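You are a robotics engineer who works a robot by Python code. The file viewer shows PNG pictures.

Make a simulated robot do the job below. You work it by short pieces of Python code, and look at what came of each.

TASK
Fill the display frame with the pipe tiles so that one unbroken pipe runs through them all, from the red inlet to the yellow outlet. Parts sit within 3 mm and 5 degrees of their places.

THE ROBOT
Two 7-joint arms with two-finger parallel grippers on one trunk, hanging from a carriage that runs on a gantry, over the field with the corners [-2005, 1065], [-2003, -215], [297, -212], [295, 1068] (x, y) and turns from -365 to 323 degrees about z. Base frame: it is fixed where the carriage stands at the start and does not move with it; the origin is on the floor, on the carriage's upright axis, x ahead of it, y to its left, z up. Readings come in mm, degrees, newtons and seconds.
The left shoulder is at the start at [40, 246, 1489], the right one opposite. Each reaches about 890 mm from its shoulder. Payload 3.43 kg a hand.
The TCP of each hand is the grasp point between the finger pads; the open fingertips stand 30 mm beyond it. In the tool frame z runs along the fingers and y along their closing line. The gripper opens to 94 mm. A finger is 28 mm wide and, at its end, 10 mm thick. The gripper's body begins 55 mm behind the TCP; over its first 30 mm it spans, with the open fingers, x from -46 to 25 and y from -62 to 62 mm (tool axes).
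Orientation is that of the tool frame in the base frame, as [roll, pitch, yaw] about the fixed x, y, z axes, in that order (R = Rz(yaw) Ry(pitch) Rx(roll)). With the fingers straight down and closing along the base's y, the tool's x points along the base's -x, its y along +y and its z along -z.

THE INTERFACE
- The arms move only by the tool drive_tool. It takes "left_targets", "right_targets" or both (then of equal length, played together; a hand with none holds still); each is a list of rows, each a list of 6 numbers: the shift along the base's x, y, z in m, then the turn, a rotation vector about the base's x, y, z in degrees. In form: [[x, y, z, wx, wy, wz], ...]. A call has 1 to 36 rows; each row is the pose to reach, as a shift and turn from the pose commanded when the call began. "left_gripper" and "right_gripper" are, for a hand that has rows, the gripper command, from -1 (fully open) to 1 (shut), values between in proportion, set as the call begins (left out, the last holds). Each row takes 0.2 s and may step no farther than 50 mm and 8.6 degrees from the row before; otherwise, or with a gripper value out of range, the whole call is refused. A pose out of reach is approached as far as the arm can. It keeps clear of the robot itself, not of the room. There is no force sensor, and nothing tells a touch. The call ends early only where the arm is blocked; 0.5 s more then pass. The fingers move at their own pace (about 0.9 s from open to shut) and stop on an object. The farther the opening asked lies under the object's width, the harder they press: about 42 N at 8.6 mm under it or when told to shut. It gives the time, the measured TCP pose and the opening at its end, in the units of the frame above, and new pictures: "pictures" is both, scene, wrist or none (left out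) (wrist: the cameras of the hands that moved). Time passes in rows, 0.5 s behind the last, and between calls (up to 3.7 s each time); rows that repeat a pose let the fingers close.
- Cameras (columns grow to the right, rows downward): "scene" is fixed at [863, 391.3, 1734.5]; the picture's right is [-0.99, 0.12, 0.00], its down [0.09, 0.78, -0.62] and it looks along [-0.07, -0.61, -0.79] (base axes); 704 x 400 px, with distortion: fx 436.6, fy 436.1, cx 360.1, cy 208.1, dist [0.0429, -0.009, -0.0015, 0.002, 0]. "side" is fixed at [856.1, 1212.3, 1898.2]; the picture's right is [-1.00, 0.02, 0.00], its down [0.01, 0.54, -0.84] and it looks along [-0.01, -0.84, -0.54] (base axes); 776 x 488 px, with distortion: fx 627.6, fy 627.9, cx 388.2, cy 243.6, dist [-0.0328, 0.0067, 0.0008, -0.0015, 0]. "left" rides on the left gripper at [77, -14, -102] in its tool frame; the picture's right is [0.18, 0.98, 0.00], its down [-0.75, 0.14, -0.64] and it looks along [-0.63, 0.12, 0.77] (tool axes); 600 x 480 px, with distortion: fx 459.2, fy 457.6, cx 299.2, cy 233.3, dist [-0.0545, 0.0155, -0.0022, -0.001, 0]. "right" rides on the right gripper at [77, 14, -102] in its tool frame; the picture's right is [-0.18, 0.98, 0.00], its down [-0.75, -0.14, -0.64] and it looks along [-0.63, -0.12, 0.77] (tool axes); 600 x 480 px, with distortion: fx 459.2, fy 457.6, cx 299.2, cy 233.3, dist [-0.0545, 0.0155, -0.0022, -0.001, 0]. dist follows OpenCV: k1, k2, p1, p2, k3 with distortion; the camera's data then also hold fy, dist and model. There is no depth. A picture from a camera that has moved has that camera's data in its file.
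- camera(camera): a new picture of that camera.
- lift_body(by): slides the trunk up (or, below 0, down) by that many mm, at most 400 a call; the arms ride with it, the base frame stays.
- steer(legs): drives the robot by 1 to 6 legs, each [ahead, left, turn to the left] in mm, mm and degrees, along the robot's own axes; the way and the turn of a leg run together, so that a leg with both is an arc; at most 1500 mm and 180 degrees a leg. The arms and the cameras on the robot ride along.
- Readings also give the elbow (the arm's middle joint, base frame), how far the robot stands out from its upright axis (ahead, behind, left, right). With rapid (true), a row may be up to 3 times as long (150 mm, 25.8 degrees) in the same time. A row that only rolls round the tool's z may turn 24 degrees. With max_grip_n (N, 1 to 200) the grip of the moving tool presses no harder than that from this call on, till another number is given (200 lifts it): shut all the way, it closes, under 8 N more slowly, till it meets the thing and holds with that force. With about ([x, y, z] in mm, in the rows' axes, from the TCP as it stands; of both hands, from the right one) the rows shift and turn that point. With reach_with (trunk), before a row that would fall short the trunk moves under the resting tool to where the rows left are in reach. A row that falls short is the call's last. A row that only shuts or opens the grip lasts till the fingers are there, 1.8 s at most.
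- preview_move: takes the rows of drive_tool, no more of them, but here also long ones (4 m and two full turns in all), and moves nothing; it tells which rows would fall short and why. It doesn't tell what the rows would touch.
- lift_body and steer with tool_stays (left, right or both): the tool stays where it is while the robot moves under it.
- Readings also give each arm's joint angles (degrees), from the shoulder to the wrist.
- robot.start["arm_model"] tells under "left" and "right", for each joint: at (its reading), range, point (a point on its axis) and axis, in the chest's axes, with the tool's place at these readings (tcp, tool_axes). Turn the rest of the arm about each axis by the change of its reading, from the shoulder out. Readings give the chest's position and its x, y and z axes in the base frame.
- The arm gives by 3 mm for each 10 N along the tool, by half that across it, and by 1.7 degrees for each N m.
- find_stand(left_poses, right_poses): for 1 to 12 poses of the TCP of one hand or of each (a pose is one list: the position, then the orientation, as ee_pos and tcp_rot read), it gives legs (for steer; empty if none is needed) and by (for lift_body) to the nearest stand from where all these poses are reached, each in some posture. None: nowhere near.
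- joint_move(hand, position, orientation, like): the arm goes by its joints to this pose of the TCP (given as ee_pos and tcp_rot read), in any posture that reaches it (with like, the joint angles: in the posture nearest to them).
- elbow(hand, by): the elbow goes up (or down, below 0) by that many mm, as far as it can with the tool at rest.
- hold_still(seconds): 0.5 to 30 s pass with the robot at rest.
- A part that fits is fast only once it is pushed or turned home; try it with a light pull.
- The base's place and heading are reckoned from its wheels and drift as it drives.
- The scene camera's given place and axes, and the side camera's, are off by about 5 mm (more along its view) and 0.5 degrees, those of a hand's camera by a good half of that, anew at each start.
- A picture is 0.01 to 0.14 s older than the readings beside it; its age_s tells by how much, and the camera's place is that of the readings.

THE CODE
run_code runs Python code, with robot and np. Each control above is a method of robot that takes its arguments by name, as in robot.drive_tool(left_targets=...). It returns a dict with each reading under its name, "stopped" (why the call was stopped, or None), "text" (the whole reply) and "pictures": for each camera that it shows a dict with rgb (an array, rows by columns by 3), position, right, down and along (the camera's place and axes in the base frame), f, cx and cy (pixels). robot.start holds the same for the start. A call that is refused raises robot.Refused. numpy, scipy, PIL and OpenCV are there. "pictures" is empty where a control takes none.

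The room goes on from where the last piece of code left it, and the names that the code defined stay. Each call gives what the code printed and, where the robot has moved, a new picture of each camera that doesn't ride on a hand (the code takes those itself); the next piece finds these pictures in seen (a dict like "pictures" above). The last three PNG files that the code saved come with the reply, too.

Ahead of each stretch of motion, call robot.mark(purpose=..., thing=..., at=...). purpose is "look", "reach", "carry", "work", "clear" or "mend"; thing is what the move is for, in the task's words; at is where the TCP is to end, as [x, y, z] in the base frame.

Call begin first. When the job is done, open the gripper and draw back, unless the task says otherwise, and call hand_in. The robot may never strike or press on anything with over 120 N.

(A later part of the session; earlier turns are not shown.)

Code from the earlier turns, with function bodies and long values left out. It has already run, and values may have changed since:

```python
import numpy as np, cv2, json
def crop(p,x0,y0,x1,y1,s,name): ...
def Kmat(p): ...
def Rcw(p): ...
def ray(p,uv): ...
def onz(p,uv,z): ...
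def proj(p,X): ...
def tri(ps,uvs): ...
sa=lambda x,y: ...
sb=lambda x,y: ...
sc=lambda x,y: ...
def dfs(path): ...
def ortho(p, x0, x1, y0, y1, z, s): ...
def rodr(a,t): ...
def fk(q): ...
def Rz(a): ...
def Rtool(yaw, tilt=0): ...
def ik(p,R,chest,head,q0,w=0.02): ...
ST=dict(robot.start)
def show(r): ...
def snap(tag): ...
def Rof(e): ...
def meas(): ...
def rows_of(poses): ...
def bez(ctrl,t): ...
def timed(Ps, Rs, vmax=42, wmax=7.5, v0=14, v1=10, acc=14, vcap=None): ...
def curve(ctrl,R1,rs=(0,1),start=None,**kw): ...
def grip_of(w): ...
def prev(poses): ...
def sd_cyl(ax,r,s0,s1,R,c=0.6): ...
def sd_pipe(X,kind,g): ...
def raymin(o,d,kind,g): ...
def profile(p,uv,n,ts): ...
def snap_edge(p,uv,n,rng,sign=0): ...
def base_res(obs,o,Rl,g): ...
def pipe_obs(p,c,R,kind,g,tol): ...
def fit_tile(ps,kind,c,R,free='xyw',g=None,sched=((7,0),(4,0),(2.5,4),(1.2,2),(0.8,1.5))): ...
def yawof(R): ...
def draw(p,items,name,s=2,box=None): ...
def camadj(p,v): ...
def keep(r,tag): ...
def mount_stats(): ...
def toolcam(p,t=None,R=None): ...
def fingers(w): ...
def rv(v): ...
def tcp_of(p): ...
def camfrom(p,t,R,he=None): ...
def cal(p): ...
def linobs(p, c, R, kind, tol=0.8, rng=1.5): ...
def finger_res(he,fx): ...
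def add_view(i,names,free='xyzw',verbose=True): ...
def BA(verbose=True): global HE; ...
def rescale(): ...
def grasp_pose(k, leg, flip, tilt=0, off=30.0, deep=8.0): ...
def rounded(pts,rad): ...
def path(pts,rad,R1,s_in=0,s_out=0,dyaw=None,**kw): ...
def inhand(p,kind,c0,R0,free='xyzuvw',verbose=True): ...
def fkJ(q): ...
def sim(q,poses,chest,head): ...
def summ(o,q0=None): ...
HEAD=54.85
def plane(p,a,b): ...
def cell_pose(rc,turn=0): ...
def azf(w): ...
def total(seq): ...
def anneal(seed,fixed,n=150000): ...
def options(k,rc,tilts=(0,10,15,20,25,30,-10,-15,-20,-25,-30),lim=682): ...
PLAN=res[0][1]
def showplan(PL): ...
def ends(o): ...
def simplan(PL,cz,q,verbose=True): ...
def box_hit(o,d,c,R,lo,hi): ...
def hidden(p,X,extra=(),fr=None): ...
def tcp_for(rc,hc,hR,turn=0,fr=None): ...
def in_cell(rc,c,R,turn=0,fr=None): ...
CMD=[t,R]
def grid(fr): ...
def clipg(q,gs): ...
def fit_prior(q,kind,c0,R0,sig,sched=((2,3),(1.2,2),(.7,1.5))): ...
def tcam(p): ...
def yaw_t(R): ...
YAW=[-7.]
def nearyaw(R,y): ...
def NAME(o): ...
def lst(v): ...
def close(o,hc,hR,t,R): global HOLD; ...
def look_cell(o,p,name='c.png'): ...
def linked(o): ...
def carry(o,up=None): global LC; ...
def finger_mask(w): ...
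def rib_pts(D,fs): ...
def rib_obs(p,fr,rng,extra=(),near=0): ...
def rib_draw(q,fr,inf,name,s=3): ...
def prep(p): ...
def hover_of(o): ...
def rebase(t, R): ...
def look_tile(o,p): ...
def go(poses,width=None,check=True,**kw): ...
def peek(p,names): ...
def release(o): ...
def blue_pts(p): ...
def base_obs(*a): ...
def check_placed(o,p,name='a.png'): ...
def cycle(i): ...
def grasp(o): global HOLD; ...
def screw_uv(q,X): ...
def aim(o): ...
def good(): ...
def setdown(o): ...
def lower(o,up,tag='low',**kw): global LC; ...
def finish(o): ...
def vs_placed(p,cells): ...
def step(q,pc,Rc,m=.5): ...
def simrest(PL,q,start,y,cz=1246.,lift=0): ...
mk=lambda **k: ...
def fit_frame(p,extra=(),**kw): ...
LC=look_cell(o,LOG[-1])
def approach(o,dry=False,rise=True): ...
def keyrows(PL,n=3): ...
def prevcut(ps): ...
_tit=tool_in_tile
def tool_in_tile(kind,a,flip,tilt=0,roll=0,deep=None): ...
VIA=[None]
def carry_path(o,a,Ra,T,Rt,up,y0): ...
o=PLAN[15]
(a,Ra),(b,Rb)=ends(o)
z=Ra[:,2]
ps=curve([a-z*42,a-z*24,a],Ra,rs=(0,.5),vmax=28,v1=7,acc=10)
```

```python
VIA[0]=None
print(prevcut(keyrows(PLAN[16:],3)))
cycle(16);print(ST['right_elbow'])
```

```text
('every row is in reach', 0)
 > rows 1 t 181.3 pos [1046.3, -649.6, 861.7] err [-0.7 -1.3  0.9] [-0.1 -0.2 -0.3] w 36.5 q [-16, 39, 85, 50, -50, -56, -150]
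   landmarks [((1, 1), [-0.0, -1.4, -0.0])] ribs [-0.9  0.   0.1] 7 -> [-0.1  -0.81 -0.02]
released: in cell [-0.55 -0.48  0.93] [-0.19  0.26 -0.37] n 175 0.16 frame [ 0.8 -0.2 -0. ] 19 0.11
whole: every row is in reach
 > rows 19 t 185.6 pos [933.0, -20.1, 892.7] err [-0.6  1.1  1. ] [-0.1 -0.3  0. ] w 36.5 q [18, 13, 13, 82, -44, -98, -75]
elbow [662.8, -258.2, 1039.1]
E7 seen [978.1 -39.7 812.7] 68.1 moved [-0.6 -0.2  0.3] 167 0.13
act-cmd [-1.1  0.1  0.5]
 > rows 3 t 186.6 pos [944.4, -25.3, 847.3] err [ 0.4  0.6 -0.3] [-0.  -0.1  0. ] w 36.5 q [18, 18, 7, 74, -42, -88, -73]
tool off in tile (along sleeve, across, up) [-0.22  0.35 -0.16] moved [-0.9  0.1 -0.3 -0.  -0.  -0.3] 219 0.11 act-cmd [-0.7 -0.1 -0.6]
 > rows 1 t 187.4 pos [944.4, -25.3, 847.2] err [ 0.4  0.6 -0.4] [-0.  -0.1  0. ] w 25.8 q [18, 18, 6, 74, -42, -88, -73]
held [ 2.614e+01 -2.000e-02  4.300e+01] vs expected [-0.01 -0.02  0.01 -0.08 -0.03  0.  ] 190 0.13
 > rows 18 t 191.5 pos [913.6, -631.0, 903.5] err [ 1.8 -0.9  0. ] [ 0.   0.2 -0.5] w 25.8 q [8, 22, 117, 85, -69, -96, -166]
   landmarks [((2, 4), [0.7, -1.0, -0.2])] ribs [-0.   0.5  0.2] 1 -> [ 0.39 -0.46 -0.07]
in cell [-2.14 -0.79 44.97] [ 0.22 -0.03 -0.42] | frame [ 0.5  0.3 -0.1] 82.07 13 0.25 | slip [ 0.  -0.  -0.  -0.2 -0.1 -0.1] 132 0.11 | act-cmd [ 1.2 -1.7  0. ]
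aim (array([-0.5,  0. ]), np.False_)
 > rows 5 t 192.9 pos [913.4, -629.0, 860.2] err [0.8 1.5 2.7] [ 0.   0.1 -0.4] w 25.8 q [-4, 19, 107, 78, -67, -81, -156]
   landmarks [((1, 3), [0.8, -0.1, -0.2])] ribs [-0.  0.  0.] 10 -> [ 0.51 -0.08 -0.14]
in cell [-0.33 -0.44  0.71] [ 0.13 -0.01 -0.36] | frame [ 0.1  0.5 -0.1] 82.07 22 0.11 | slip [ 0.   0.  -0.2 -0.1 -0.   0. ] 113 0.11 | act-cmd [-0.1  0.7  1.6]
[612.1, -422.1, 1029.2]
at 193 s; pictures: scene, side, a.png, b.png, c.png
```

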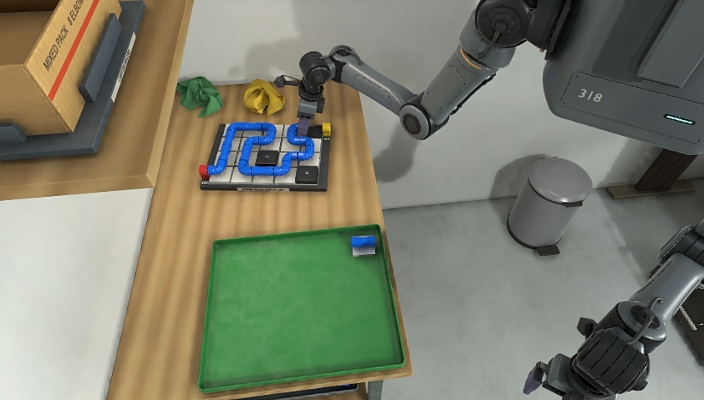

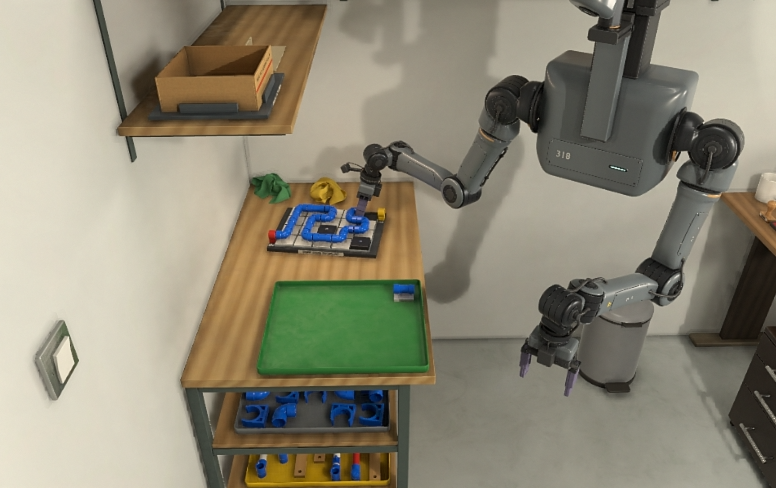

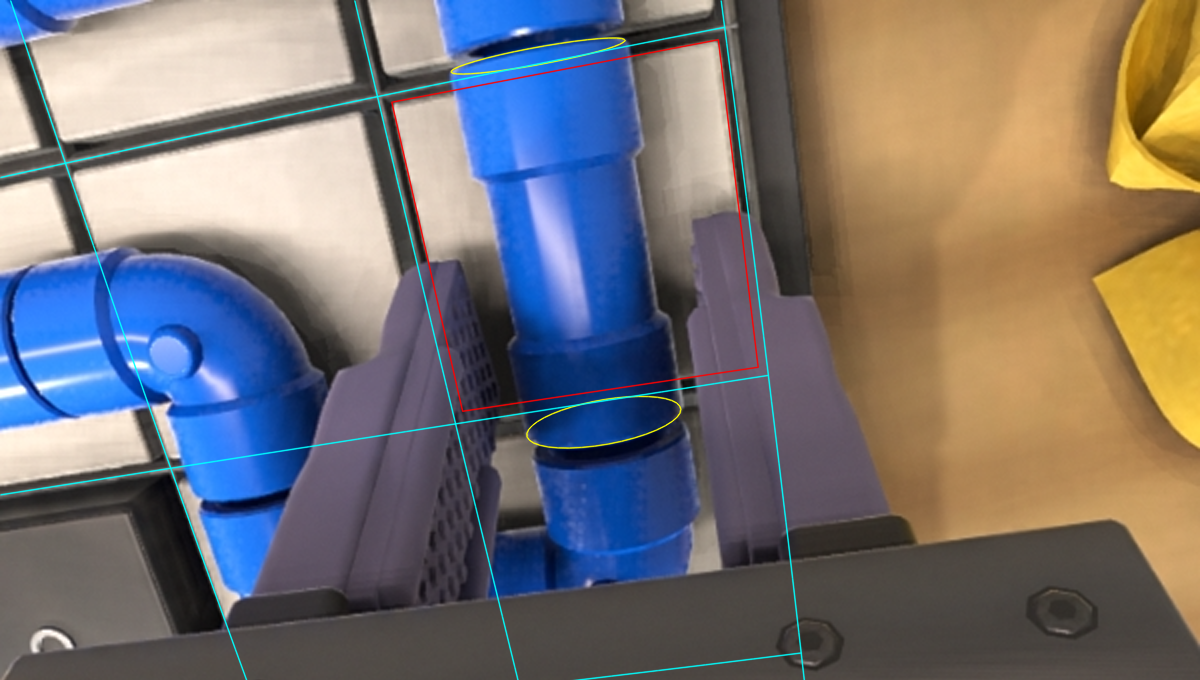

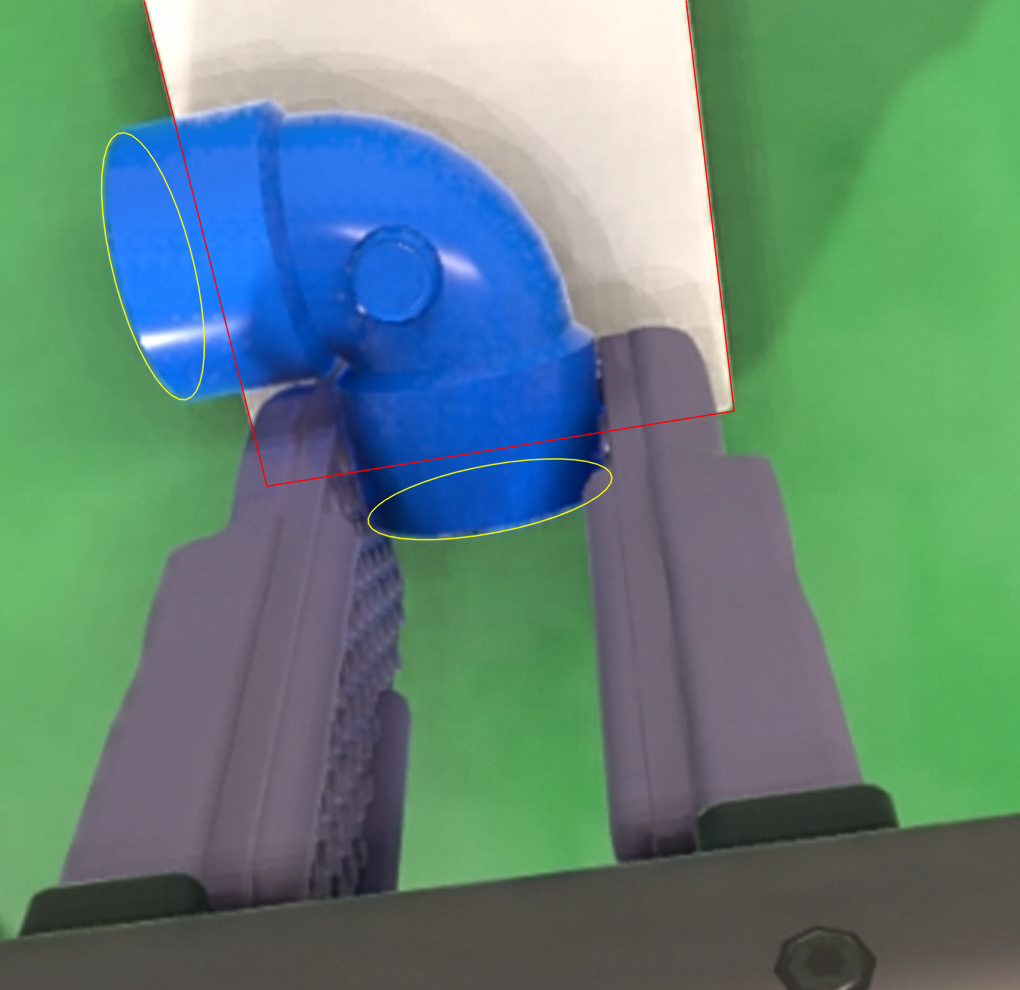

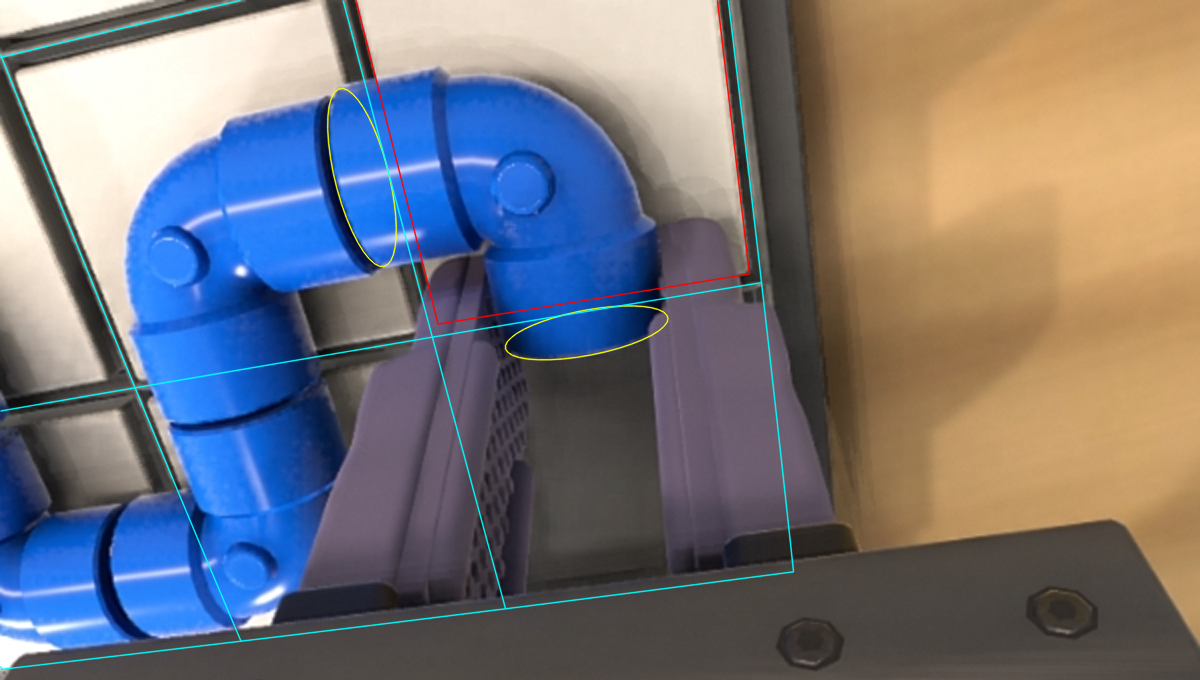

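```python
def tool_in_tile(kind,a,flip,tilt=0,roll=0,deep=None):
    if kind=='S' and tilt:deep=6.5
    t,R=_tit(kind,a,flip,tilt,roll,deep)
    if kind=='S' and tilt:t=t-Rz(a)@np.array([2.5,0,0])
    return t,R
def app_path(o,via=None):
    h,Ra=hover_of(o);y0=nearyaw(Ra,o['y0']);dy=y0-nearyaw(CMD[1],YAW[0])
    z=CMD[1][:,2];l0=CMD[0]-z*(55/-z[2]);mid=h-Ra[:,2]*((l0[2]+2-h[2])/-Ra[2,2]);pts=[l0,mid,h];rad=[(30,60),(60,16)]
    if via:pts.insert(1,np.r_[via,l0[2]]);rad.insert(1,(150,150))
    return path(pts,rad,Ra,s_in=34,s_out=10,dyaw=dy),y0
for tilt in(-15,-8):
    o=dict(PLAN[17],tilt=tilt);(a,Ra),(b,Rb)=ends(o);z=Ra[:,2]
    for va in(None,(880,-380)):
        ps,y0=app_path(o,va);ds=curve([a-z*42,a-z*24,a],Ra,start=ps[-1],vmax=28,v1=7,acc=10)
        for vc in(None,(880,-380),(910,-380)):
            VIA[0]=vc;cp=carry_path(o,a,Ra,b,Rb,0,y0);al=ps+ds+cp;print(tilt,va,vc,len(al),prev(al[:36])[:140])
```

```text
-15 None None 32 every row is in reach
-15 None (880, -380) 32 every row is in reach
-15 None (910, -380) 32 every row is in reach
-15 (880, -380) None 32 every row is in reach
-15 (880, -380) (880, -380) 32 every row is in reach
-15 (880, -380) (910, -380) 32 every row is in reach
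-8 None None 32 every row is in reach
-8 None (880, -380) 32 every row is in reach
-8 None (910, -380) 32 every row is in reach
-8 (880, -380) None 32 every row is in reach
-8 (880, -380) (880, -380) 32 every row is in reach
-8 (880, -380) (910, -380) 32 every row is in reach
at 193 s; pictures: scene, side
```

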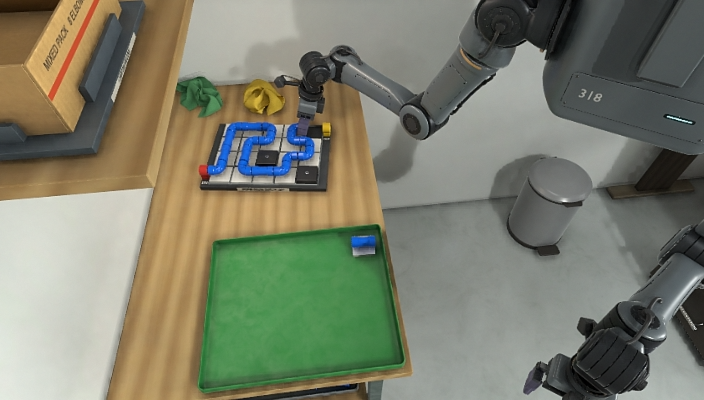

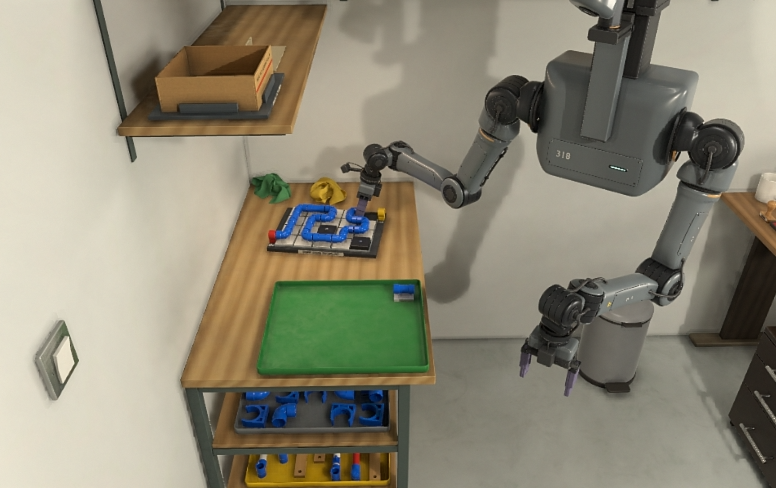

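```python
o=PLAN[17];VIA[0]=(870,-380)
if release(PLAN[16]) and approach(o) and grasp(o) and carry(o,45):print('aim',aim(o),ST['right_elbow'])
```

```text
> rows 1 t 194.0 pos [911.9, -629.2, 857.7] err [-0.7  1.3  0.2] [-0.1  0.1 -0.4] w 36.9 q [-4, 18, 107, 79, -67, -81, -156]
   landmarks [((1, 3), [0.1, -0.1, -0.1])] ribs [-0.4  0.   0. ] 10 -> [ 0.04 -0.07 -0.04]
released: in cell [-0.29 -0.48  0.71] [ 0.06  0.43 -0.36] n 197 0.09 frame [ 0.1  0.  -0. ] 22 0.11
whole: every row is in reach
 > rows 14 t 198.9 pos [757.6, -203.9, 894.7] err [-0.4  1.1 -0.4] [-0.2  0.  -0.6] w 36.9 q [12, 71, -44, 128, -81, -48, 15]
elbow [801.6, -457.7, 1214.3]
S2 seen [ 786.6 -207.8  812. ] -3.5 moved [ 0.1 -1.1 -0.5] 195 0.15
act-cmd [-0.4  0.4 -0.9]
 > rows 3 t 200.0 pos [769.3, -204.7, 851.1] err [-0.7  2.1  0.9] [-0.2  0.1 -0.2] w 36.9 q [10, 71, -49, 121, -67, -50, 2]
tool off in tile (along sleeve, across, up) [ 0.09 -0.53  0.43] moved [-0.7  0.9 -0.   0.   0.1  0.2] 178 0.15 act-cmd [-0.7  1.4  1. ]
 > rows 1 t 200.7 pos [769.5, -204.7, 850.9] err [-0.5  2.1  0.7] [-0.2  0.1 -0.2] w 25.6 q [10, 71, -49, 121, -66, -50, 2]
held [ 6.07 -0.09 41.54] vs expected [-0.09 -0.06 -0.08 -0.01 -0.07  0.07] 141 0.14
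 > rows 14 t 204.0 pos [872.8, -624.5, 910.9] err [0.7 0.  3.5] [-0.1 -0.1 -0.1] w 25.6 q [0, 111, -105, 100, 21, -2, -29]
   landmarks [((2, 4), [0.6, -0.8, -0.1]), ((1, 3), [0.5, -0.2, -0.5])] ribs [0. 0. 0.] 0 -> [ 0.41 -0.42 -0.18]
in cell [-1.090e+00 -3.000e-02  4.776e+01] [-0.1   0.02 -0.07] | frame [ 0.5  0.3 -0.2] 82.07 24 0.1 | slip [ 0.   0.1  0.2  0.   0.1 -0. ] 163 0.11 | act-cmd [ 0.3 -0.7  2.6]
aim (array([ 0.       , -0.2390851]), np.True_) [783.6, -514.7, 1432.0]
at 204 s; pictures: scene, side, a.png, b.png, c.png
```

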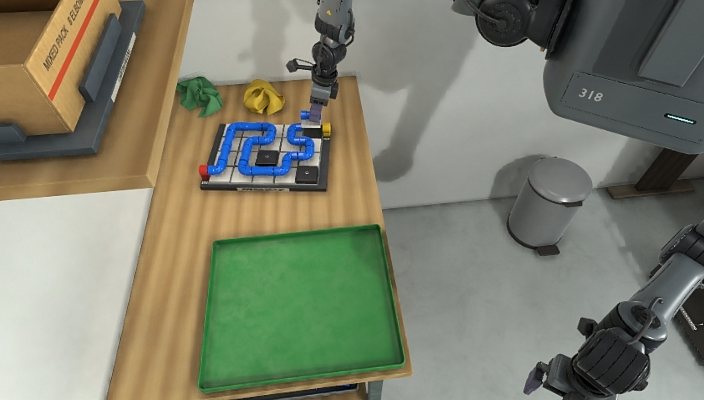

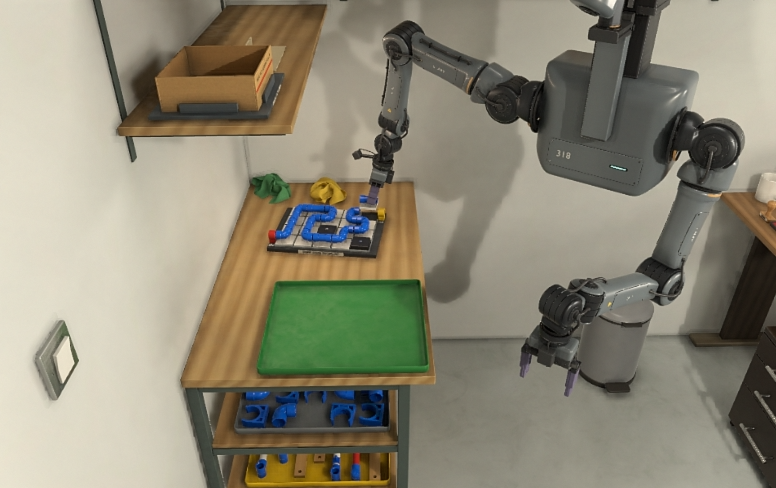

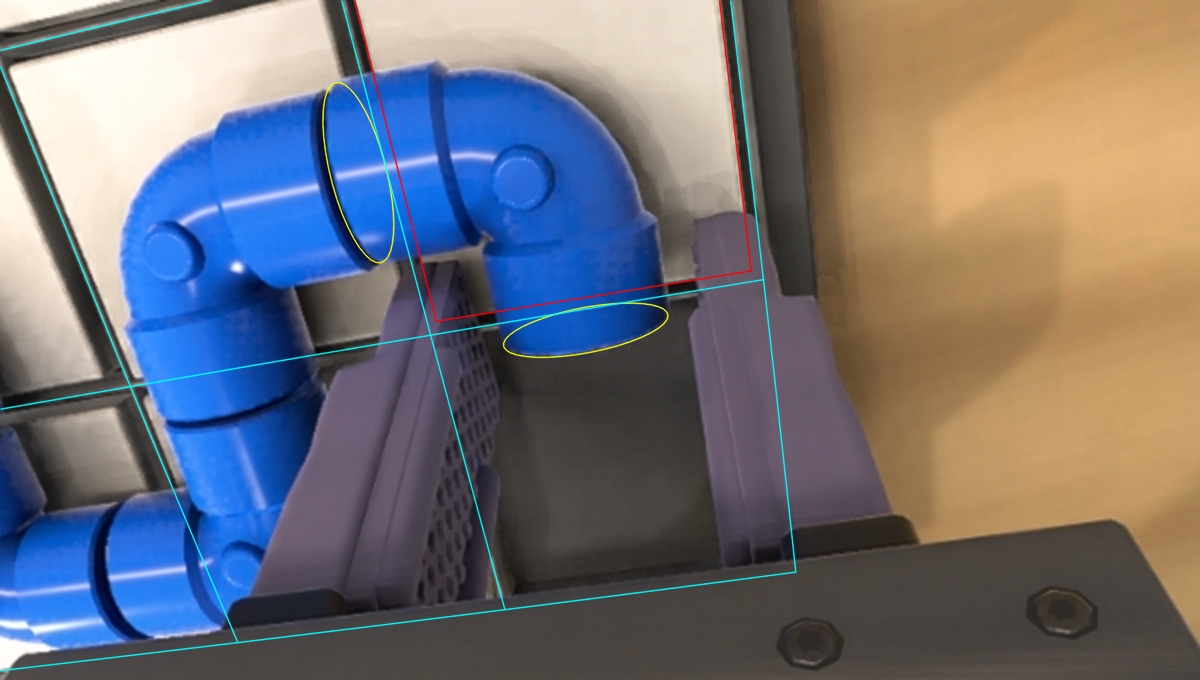

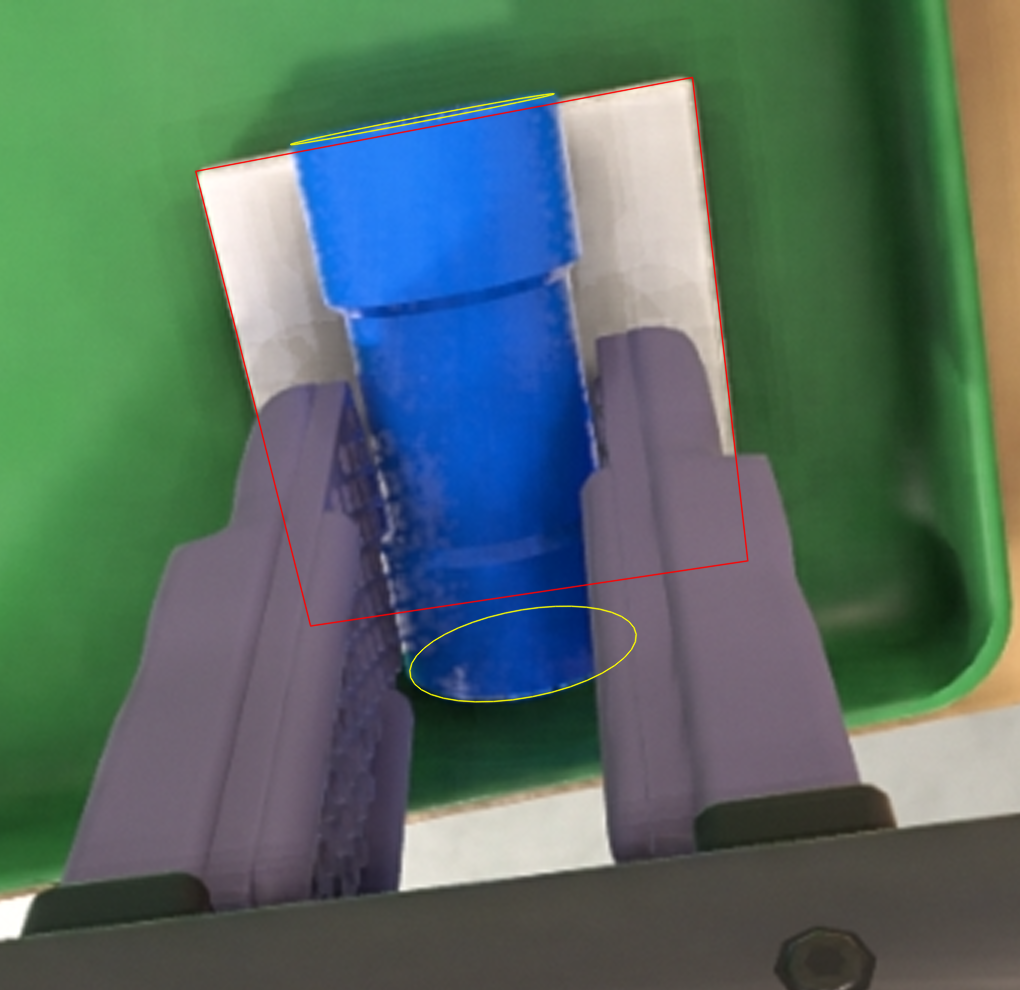

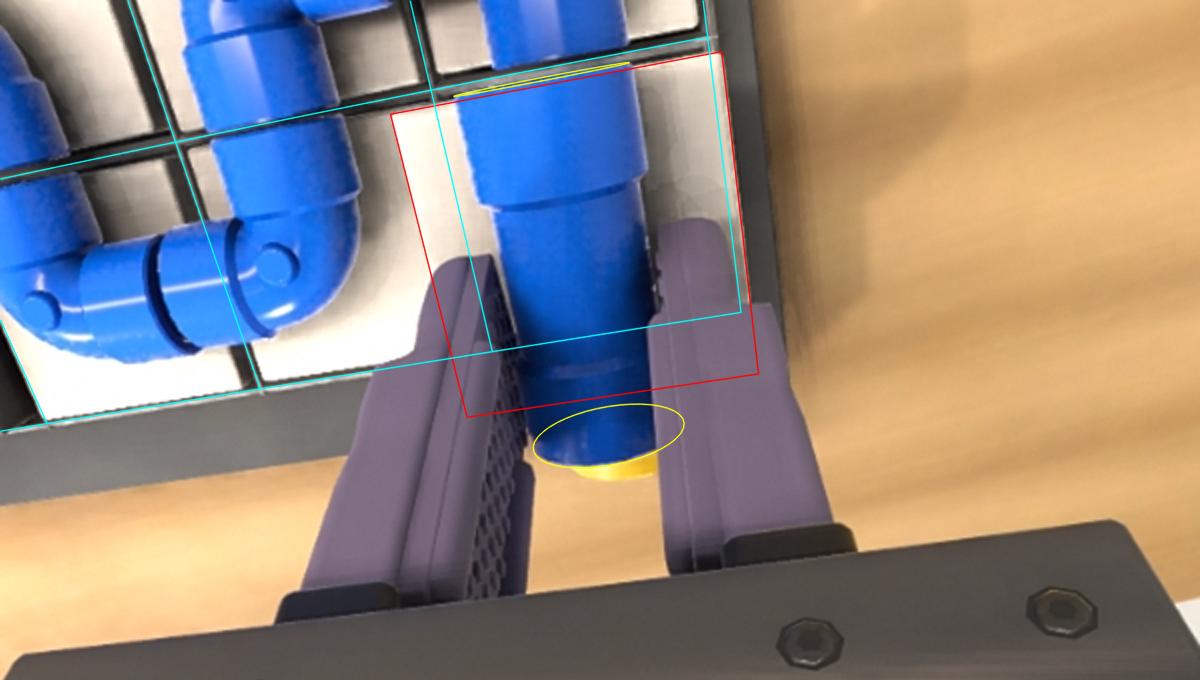

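```python
o=PLAN[17]
print(NAME(o), lst(CMD[0]))
ok=lower(o,18,'mid')
print('mid ok',ok, LC['d'], good())
if ok and LC['d'][2]<23.5 and good():
    ok2=lower(o,-1.,'seat')
    print('seat',ok2,LC['d'])
```

```text
straight pipe tile [872.1, -624.5, 907.4]
 > rows 4 t 205.0 pos [873.7, -624.1, 877.3] err [ 1.1  0.4 -2.9] [-0.1 -0.1 -0.1] w 25.6 q [1, 106, -105, 96, 20, -4, -29]
   landmarks [((1, 4), [-0.1, -1.0, -0.4])] ribs [-0.6  0.   0. ] 10 -> [-0.09 -0.54 -0.23]
in cell [ 0.79 -0.42 15.62] [-0.08  0.05 -0.05] | frame [ 0.5 -0.2 -0.2] 82.07 22 0.1 | slip [-0.1  0.1  0.4 -0.1 -0.  -0. ] 142 0.13 | act-cmd [ 0.5  0.6 -2.4]
mid ok True [ 0.79453659 -0.42276269 15.61697117] True
 > rows 2 t 205.8 pos [871.8, -624.8, 863.2] err [-1.1 -0.4  2.1] [-0.1 -0.1 -0.1] w 25.6 q [1, 103, -105, 94, 21, -4, -28]
   landmarks [((1, 4), [0.2, -0.5, -1.1])] ribs [-0.7  0.   0. ] 9 -> [ 0.05 -0.31 -0.63]
in cell [-0.1   0.42  1.02] [-0.06 -0.   -0.04] | frame [ 0.3  0.  -0.6] 82.07 21 0.09 | slip [-0.2  0.   0.1  0.  -0.1  0.1] 130 0.14 | act-cmd [-1.  -0.1  1.6]
seat True [-0.10424013  0.42192159  1.01787681]
at 206 s; pictures: scene, side, c.png
```

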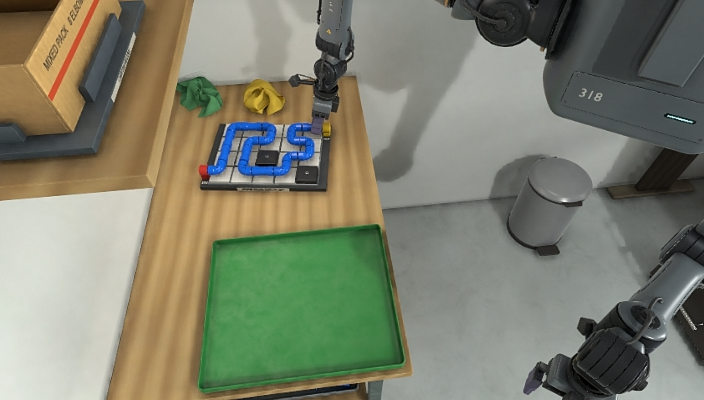

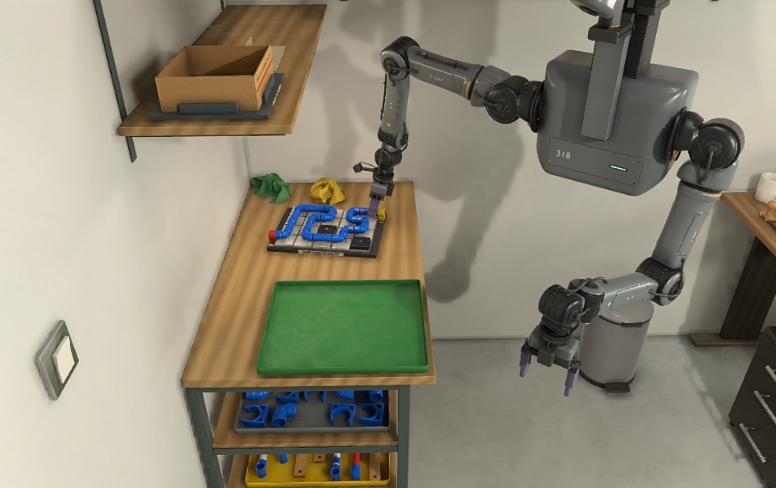

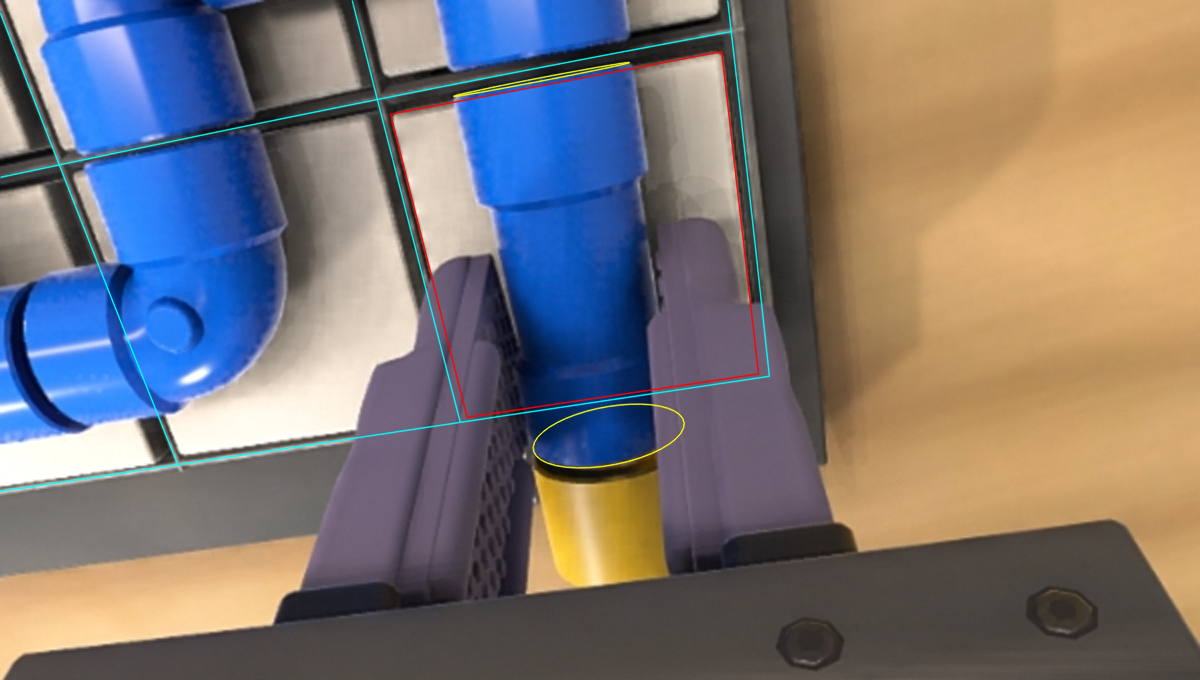

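```python
release(PLAN[17])
print(lst(CMD[0]), CMD[1].round(3))
```

```text
> rows 1 t 206.6 pos [872.7, -623.2, 861.3] err [-0.2  1.2  0.2] [-0.1  0.  -0.1] w 36.5 q [1, 103, -105, 94, 21, -4, -28]
   landmarks [((1, 4), [0.8, -0.8, -0.9])] ribs [-0.  0.  0.] 8 -> [ 0.47 -0.49 -0.54]
released: in cell [0.22 0.45 0.48] [ 0.19 -0.   -0.44] n 194 0.12 frame [ 0.5  0.4 -0.5] 20 0.08
[872.9, -624.4, 861.1] [[ 0.957 -0.137  0.256]
 [-0.131 -0.991 -0.038]
 [ 0.259  0.002 -0.966]]
at 207 s; pictures: scene, side, a.png
```

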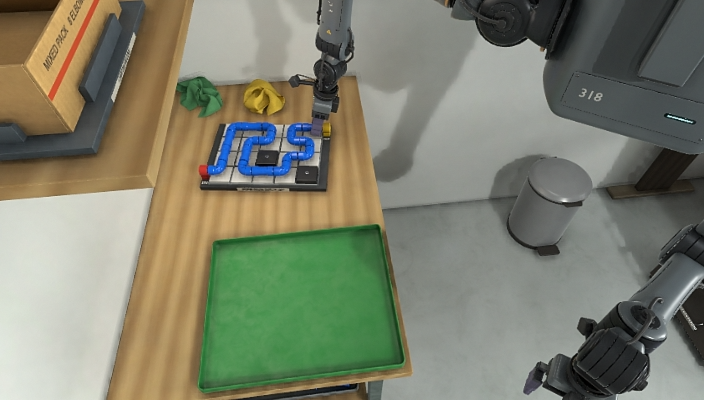

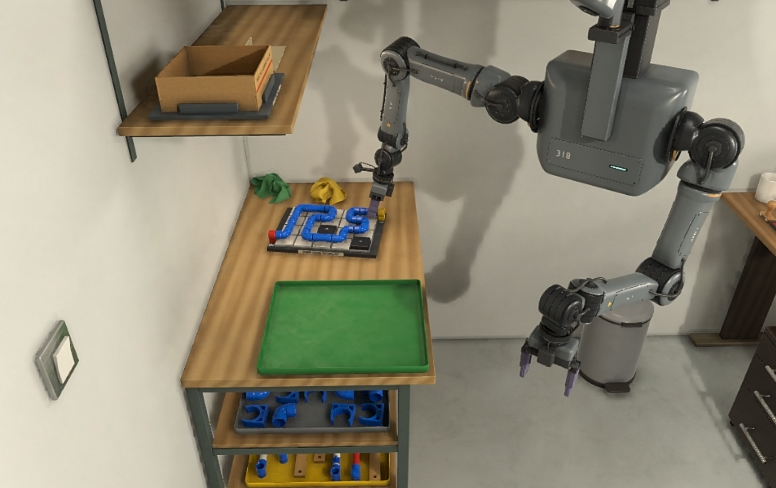

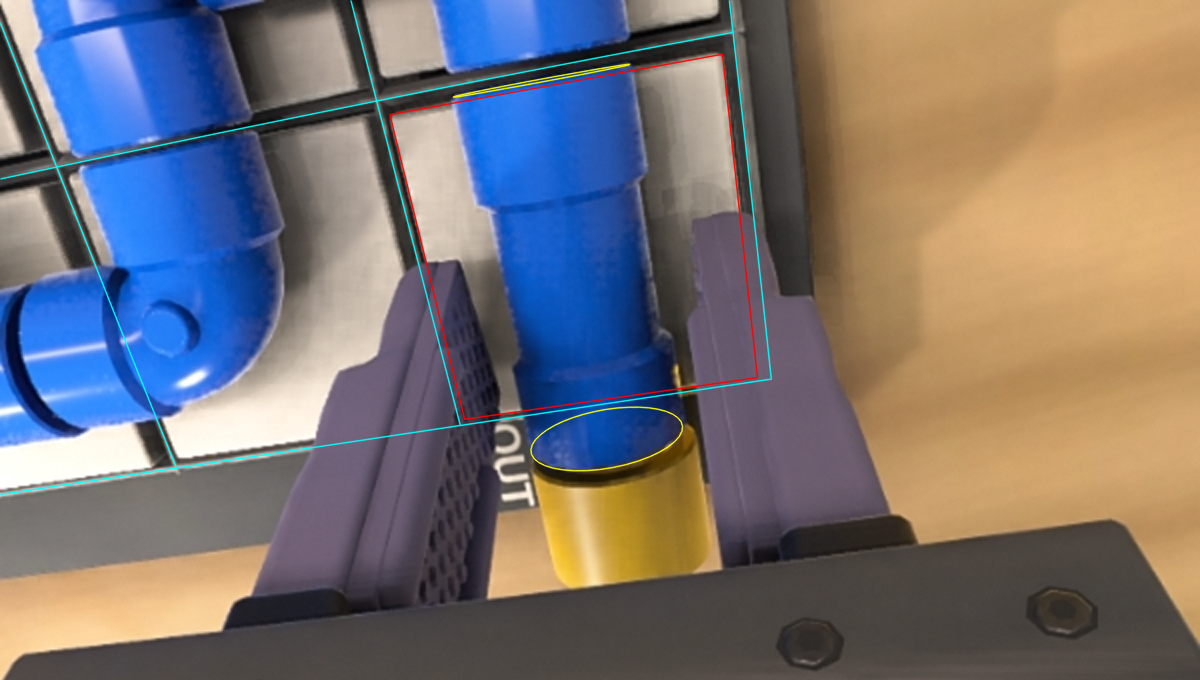

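```python
end=np.array([770.,-530.,1010.])
robot.mark(purpose='clear',thing='last straight pipe tile and the display frame',at=lst(end))
R=CMD[1].copy()
p1=CMD[0]-R[:,2]*60
r=go(curve([p1],R),pictures='wrist'); keep(r,'final_up')
if r is not None and not r['stopped']:
    r=go(curve([CMD[0]-R[:,2]*45,end],R),width=94.3,pictures='wrist'); keep(r,'final_clear')
    print(r['text'][:1500])
    from PIL import Image
    Image.fromarray(r['pictures']['right']['rgb']).save('b.png')
```

```text
> rows 3 t 207.7 pos [858.5, -622.8, 920.8] err [ 1.  -0.6  1.7] [-0.2 -0.1 -0.1] w 36.5 q [1, 113, -106, 104, 22, -3, -31]
 > rows 6 t 209.2 pos [767.8, -529.0, 1010.2] err [-2.2  1.   0.2] [-0.3 -0.3 -0. ] w 94.1 q [-3, 133, -104, 136, 22, -14, -38]
t: 209.2
left_ee_pos: [486.9, 213.1, 907.9]
left_tcp_rot: [-180.0, 0.0, -125.1]
left_width: 94.3
left_joint angles: [10.4, -2.9, -22.6, 97.8, 4.2, -108.6, 18.8]
left_elbow: [190.4, 20.9, 1009.7]
right_ee_pos: [767.8, -529.0, 1010.2]
right_tcp_rot: [179.6, -15.3, -7.8]
right_width: 94.1
right_joint angles: [-3.1, 132.9, -103.7, 135.7, 22.2, -13.7, -38.4]
right_elbow: [740.5, -469.4, 1548.8]
right joints allow a turn about the tool's z of: [220.0, -140.0]
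trunk travel left (down, up): [-493.0, 288.0]
robot x, y, heading: [295.8, -205.4, 54.6]
stands out: [505.0, 94.0, 307.0, 644.0]
chest position: [293.0, -209.6, 1339.4]
chest axes: [[0.5757, 0.8177, 0.0001], [-0.8177, 0.5757, 0.0001], [0.0001, -0.0001, 1.0]]
at 209 s; pictures: scene, side, b.png
```

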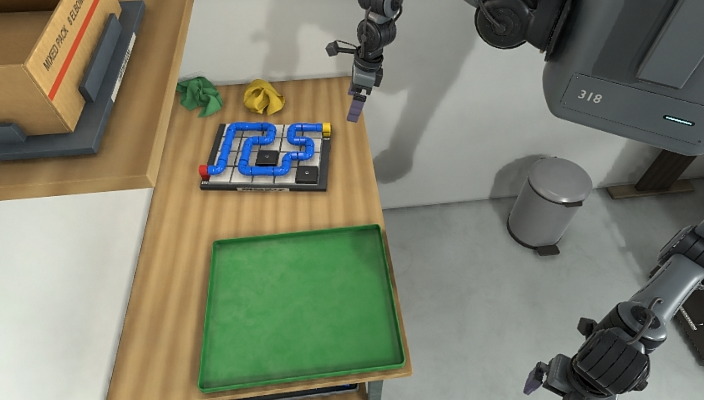

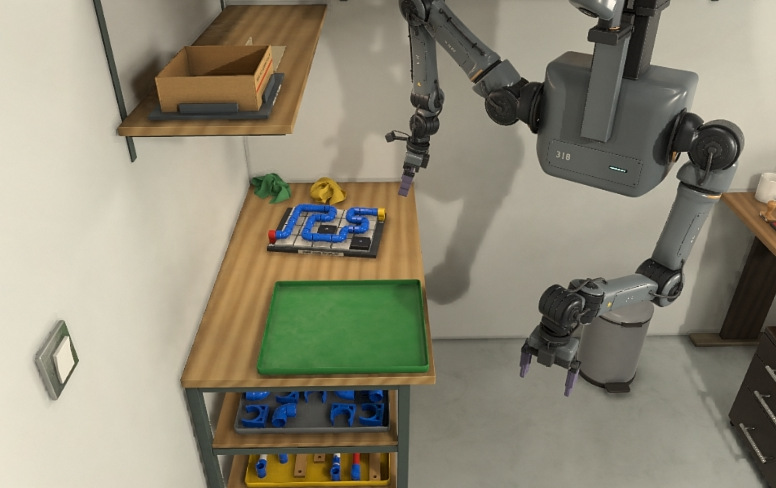

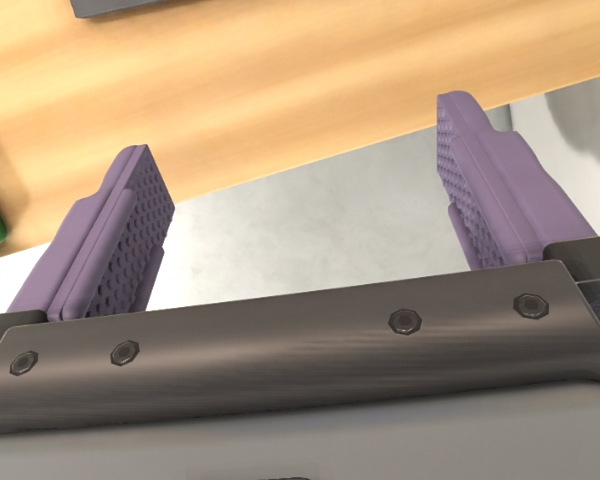

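```python
crop(seen['scene'],180,100,360,210,7,'a.png')
crop(seen['side'],250,185,410,270,8,'b.png')
from PIL import Image
a=robot.start['pictures']['scene']['rgb'];b=seen['scene']['rgb']
Image.fromarray(np.vstack([a,b])).save('c.png')
```

```text
at 209 s; pictures: a.png, b.png, c.png
```

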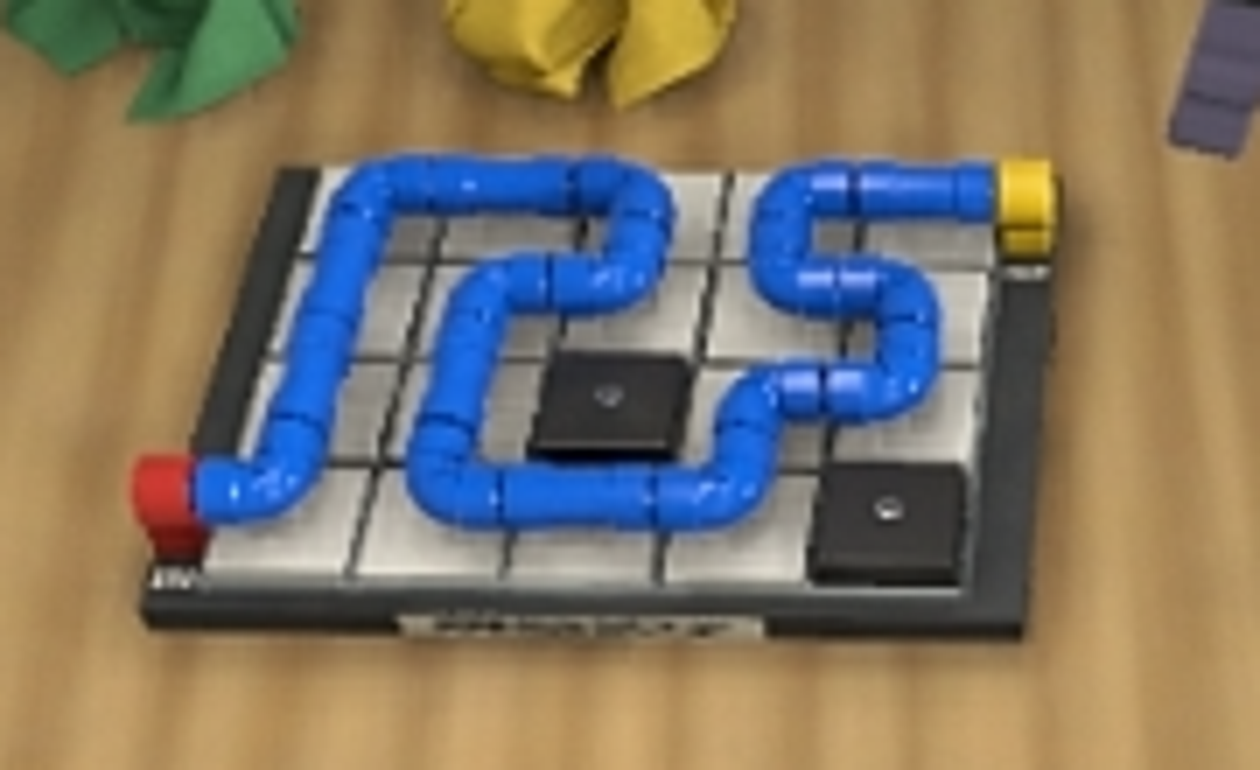

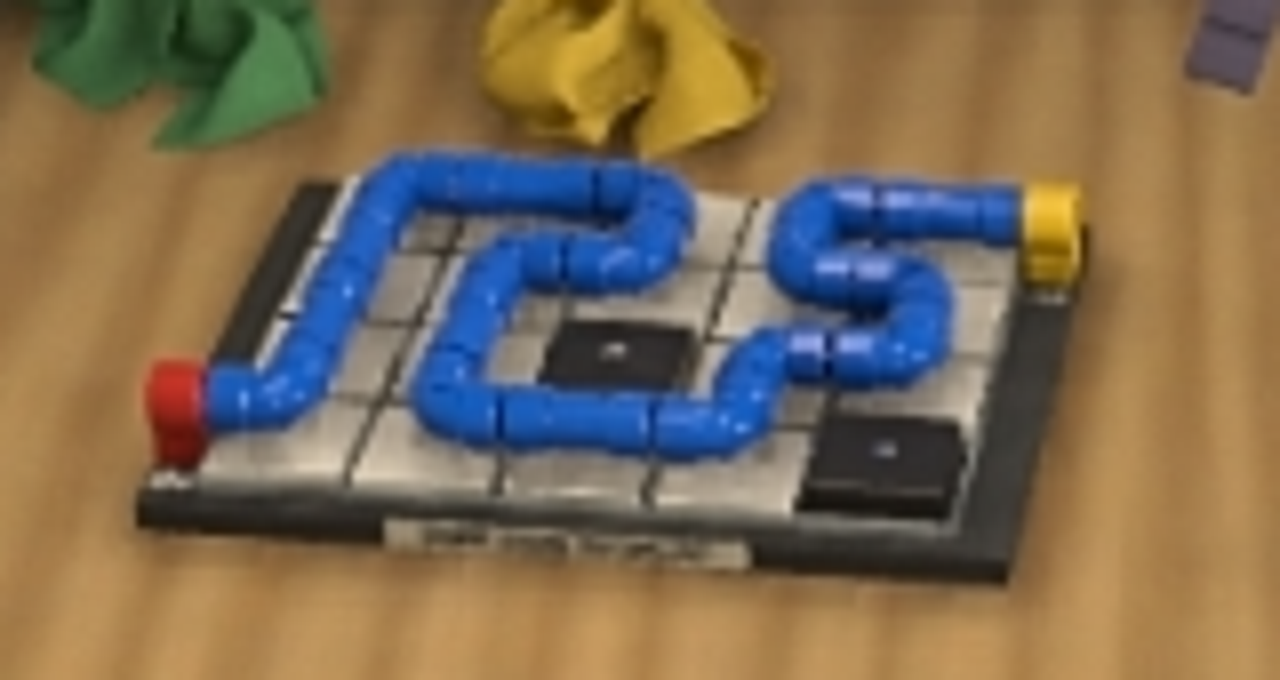

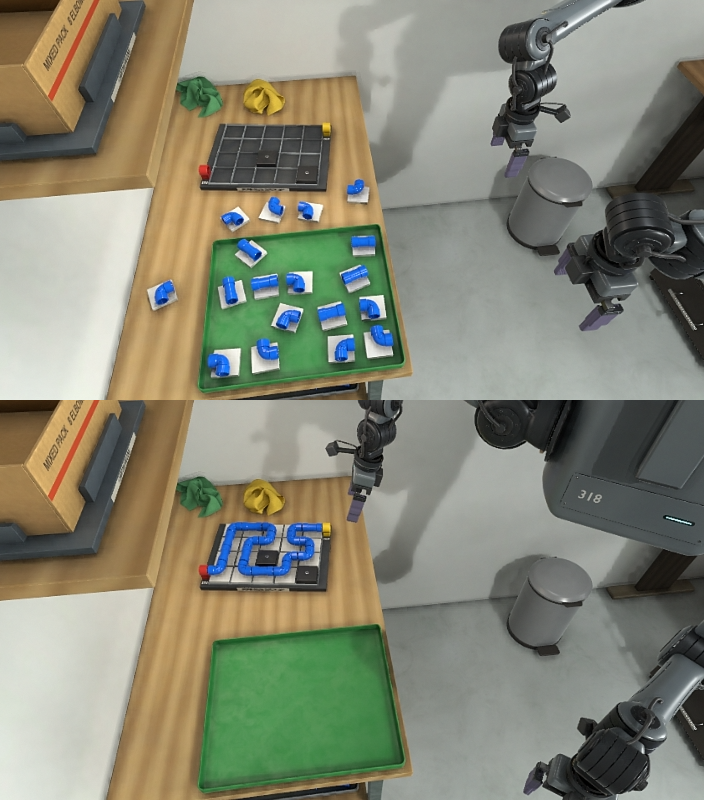

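Request:
hand_in()

```text
Handed in.
```

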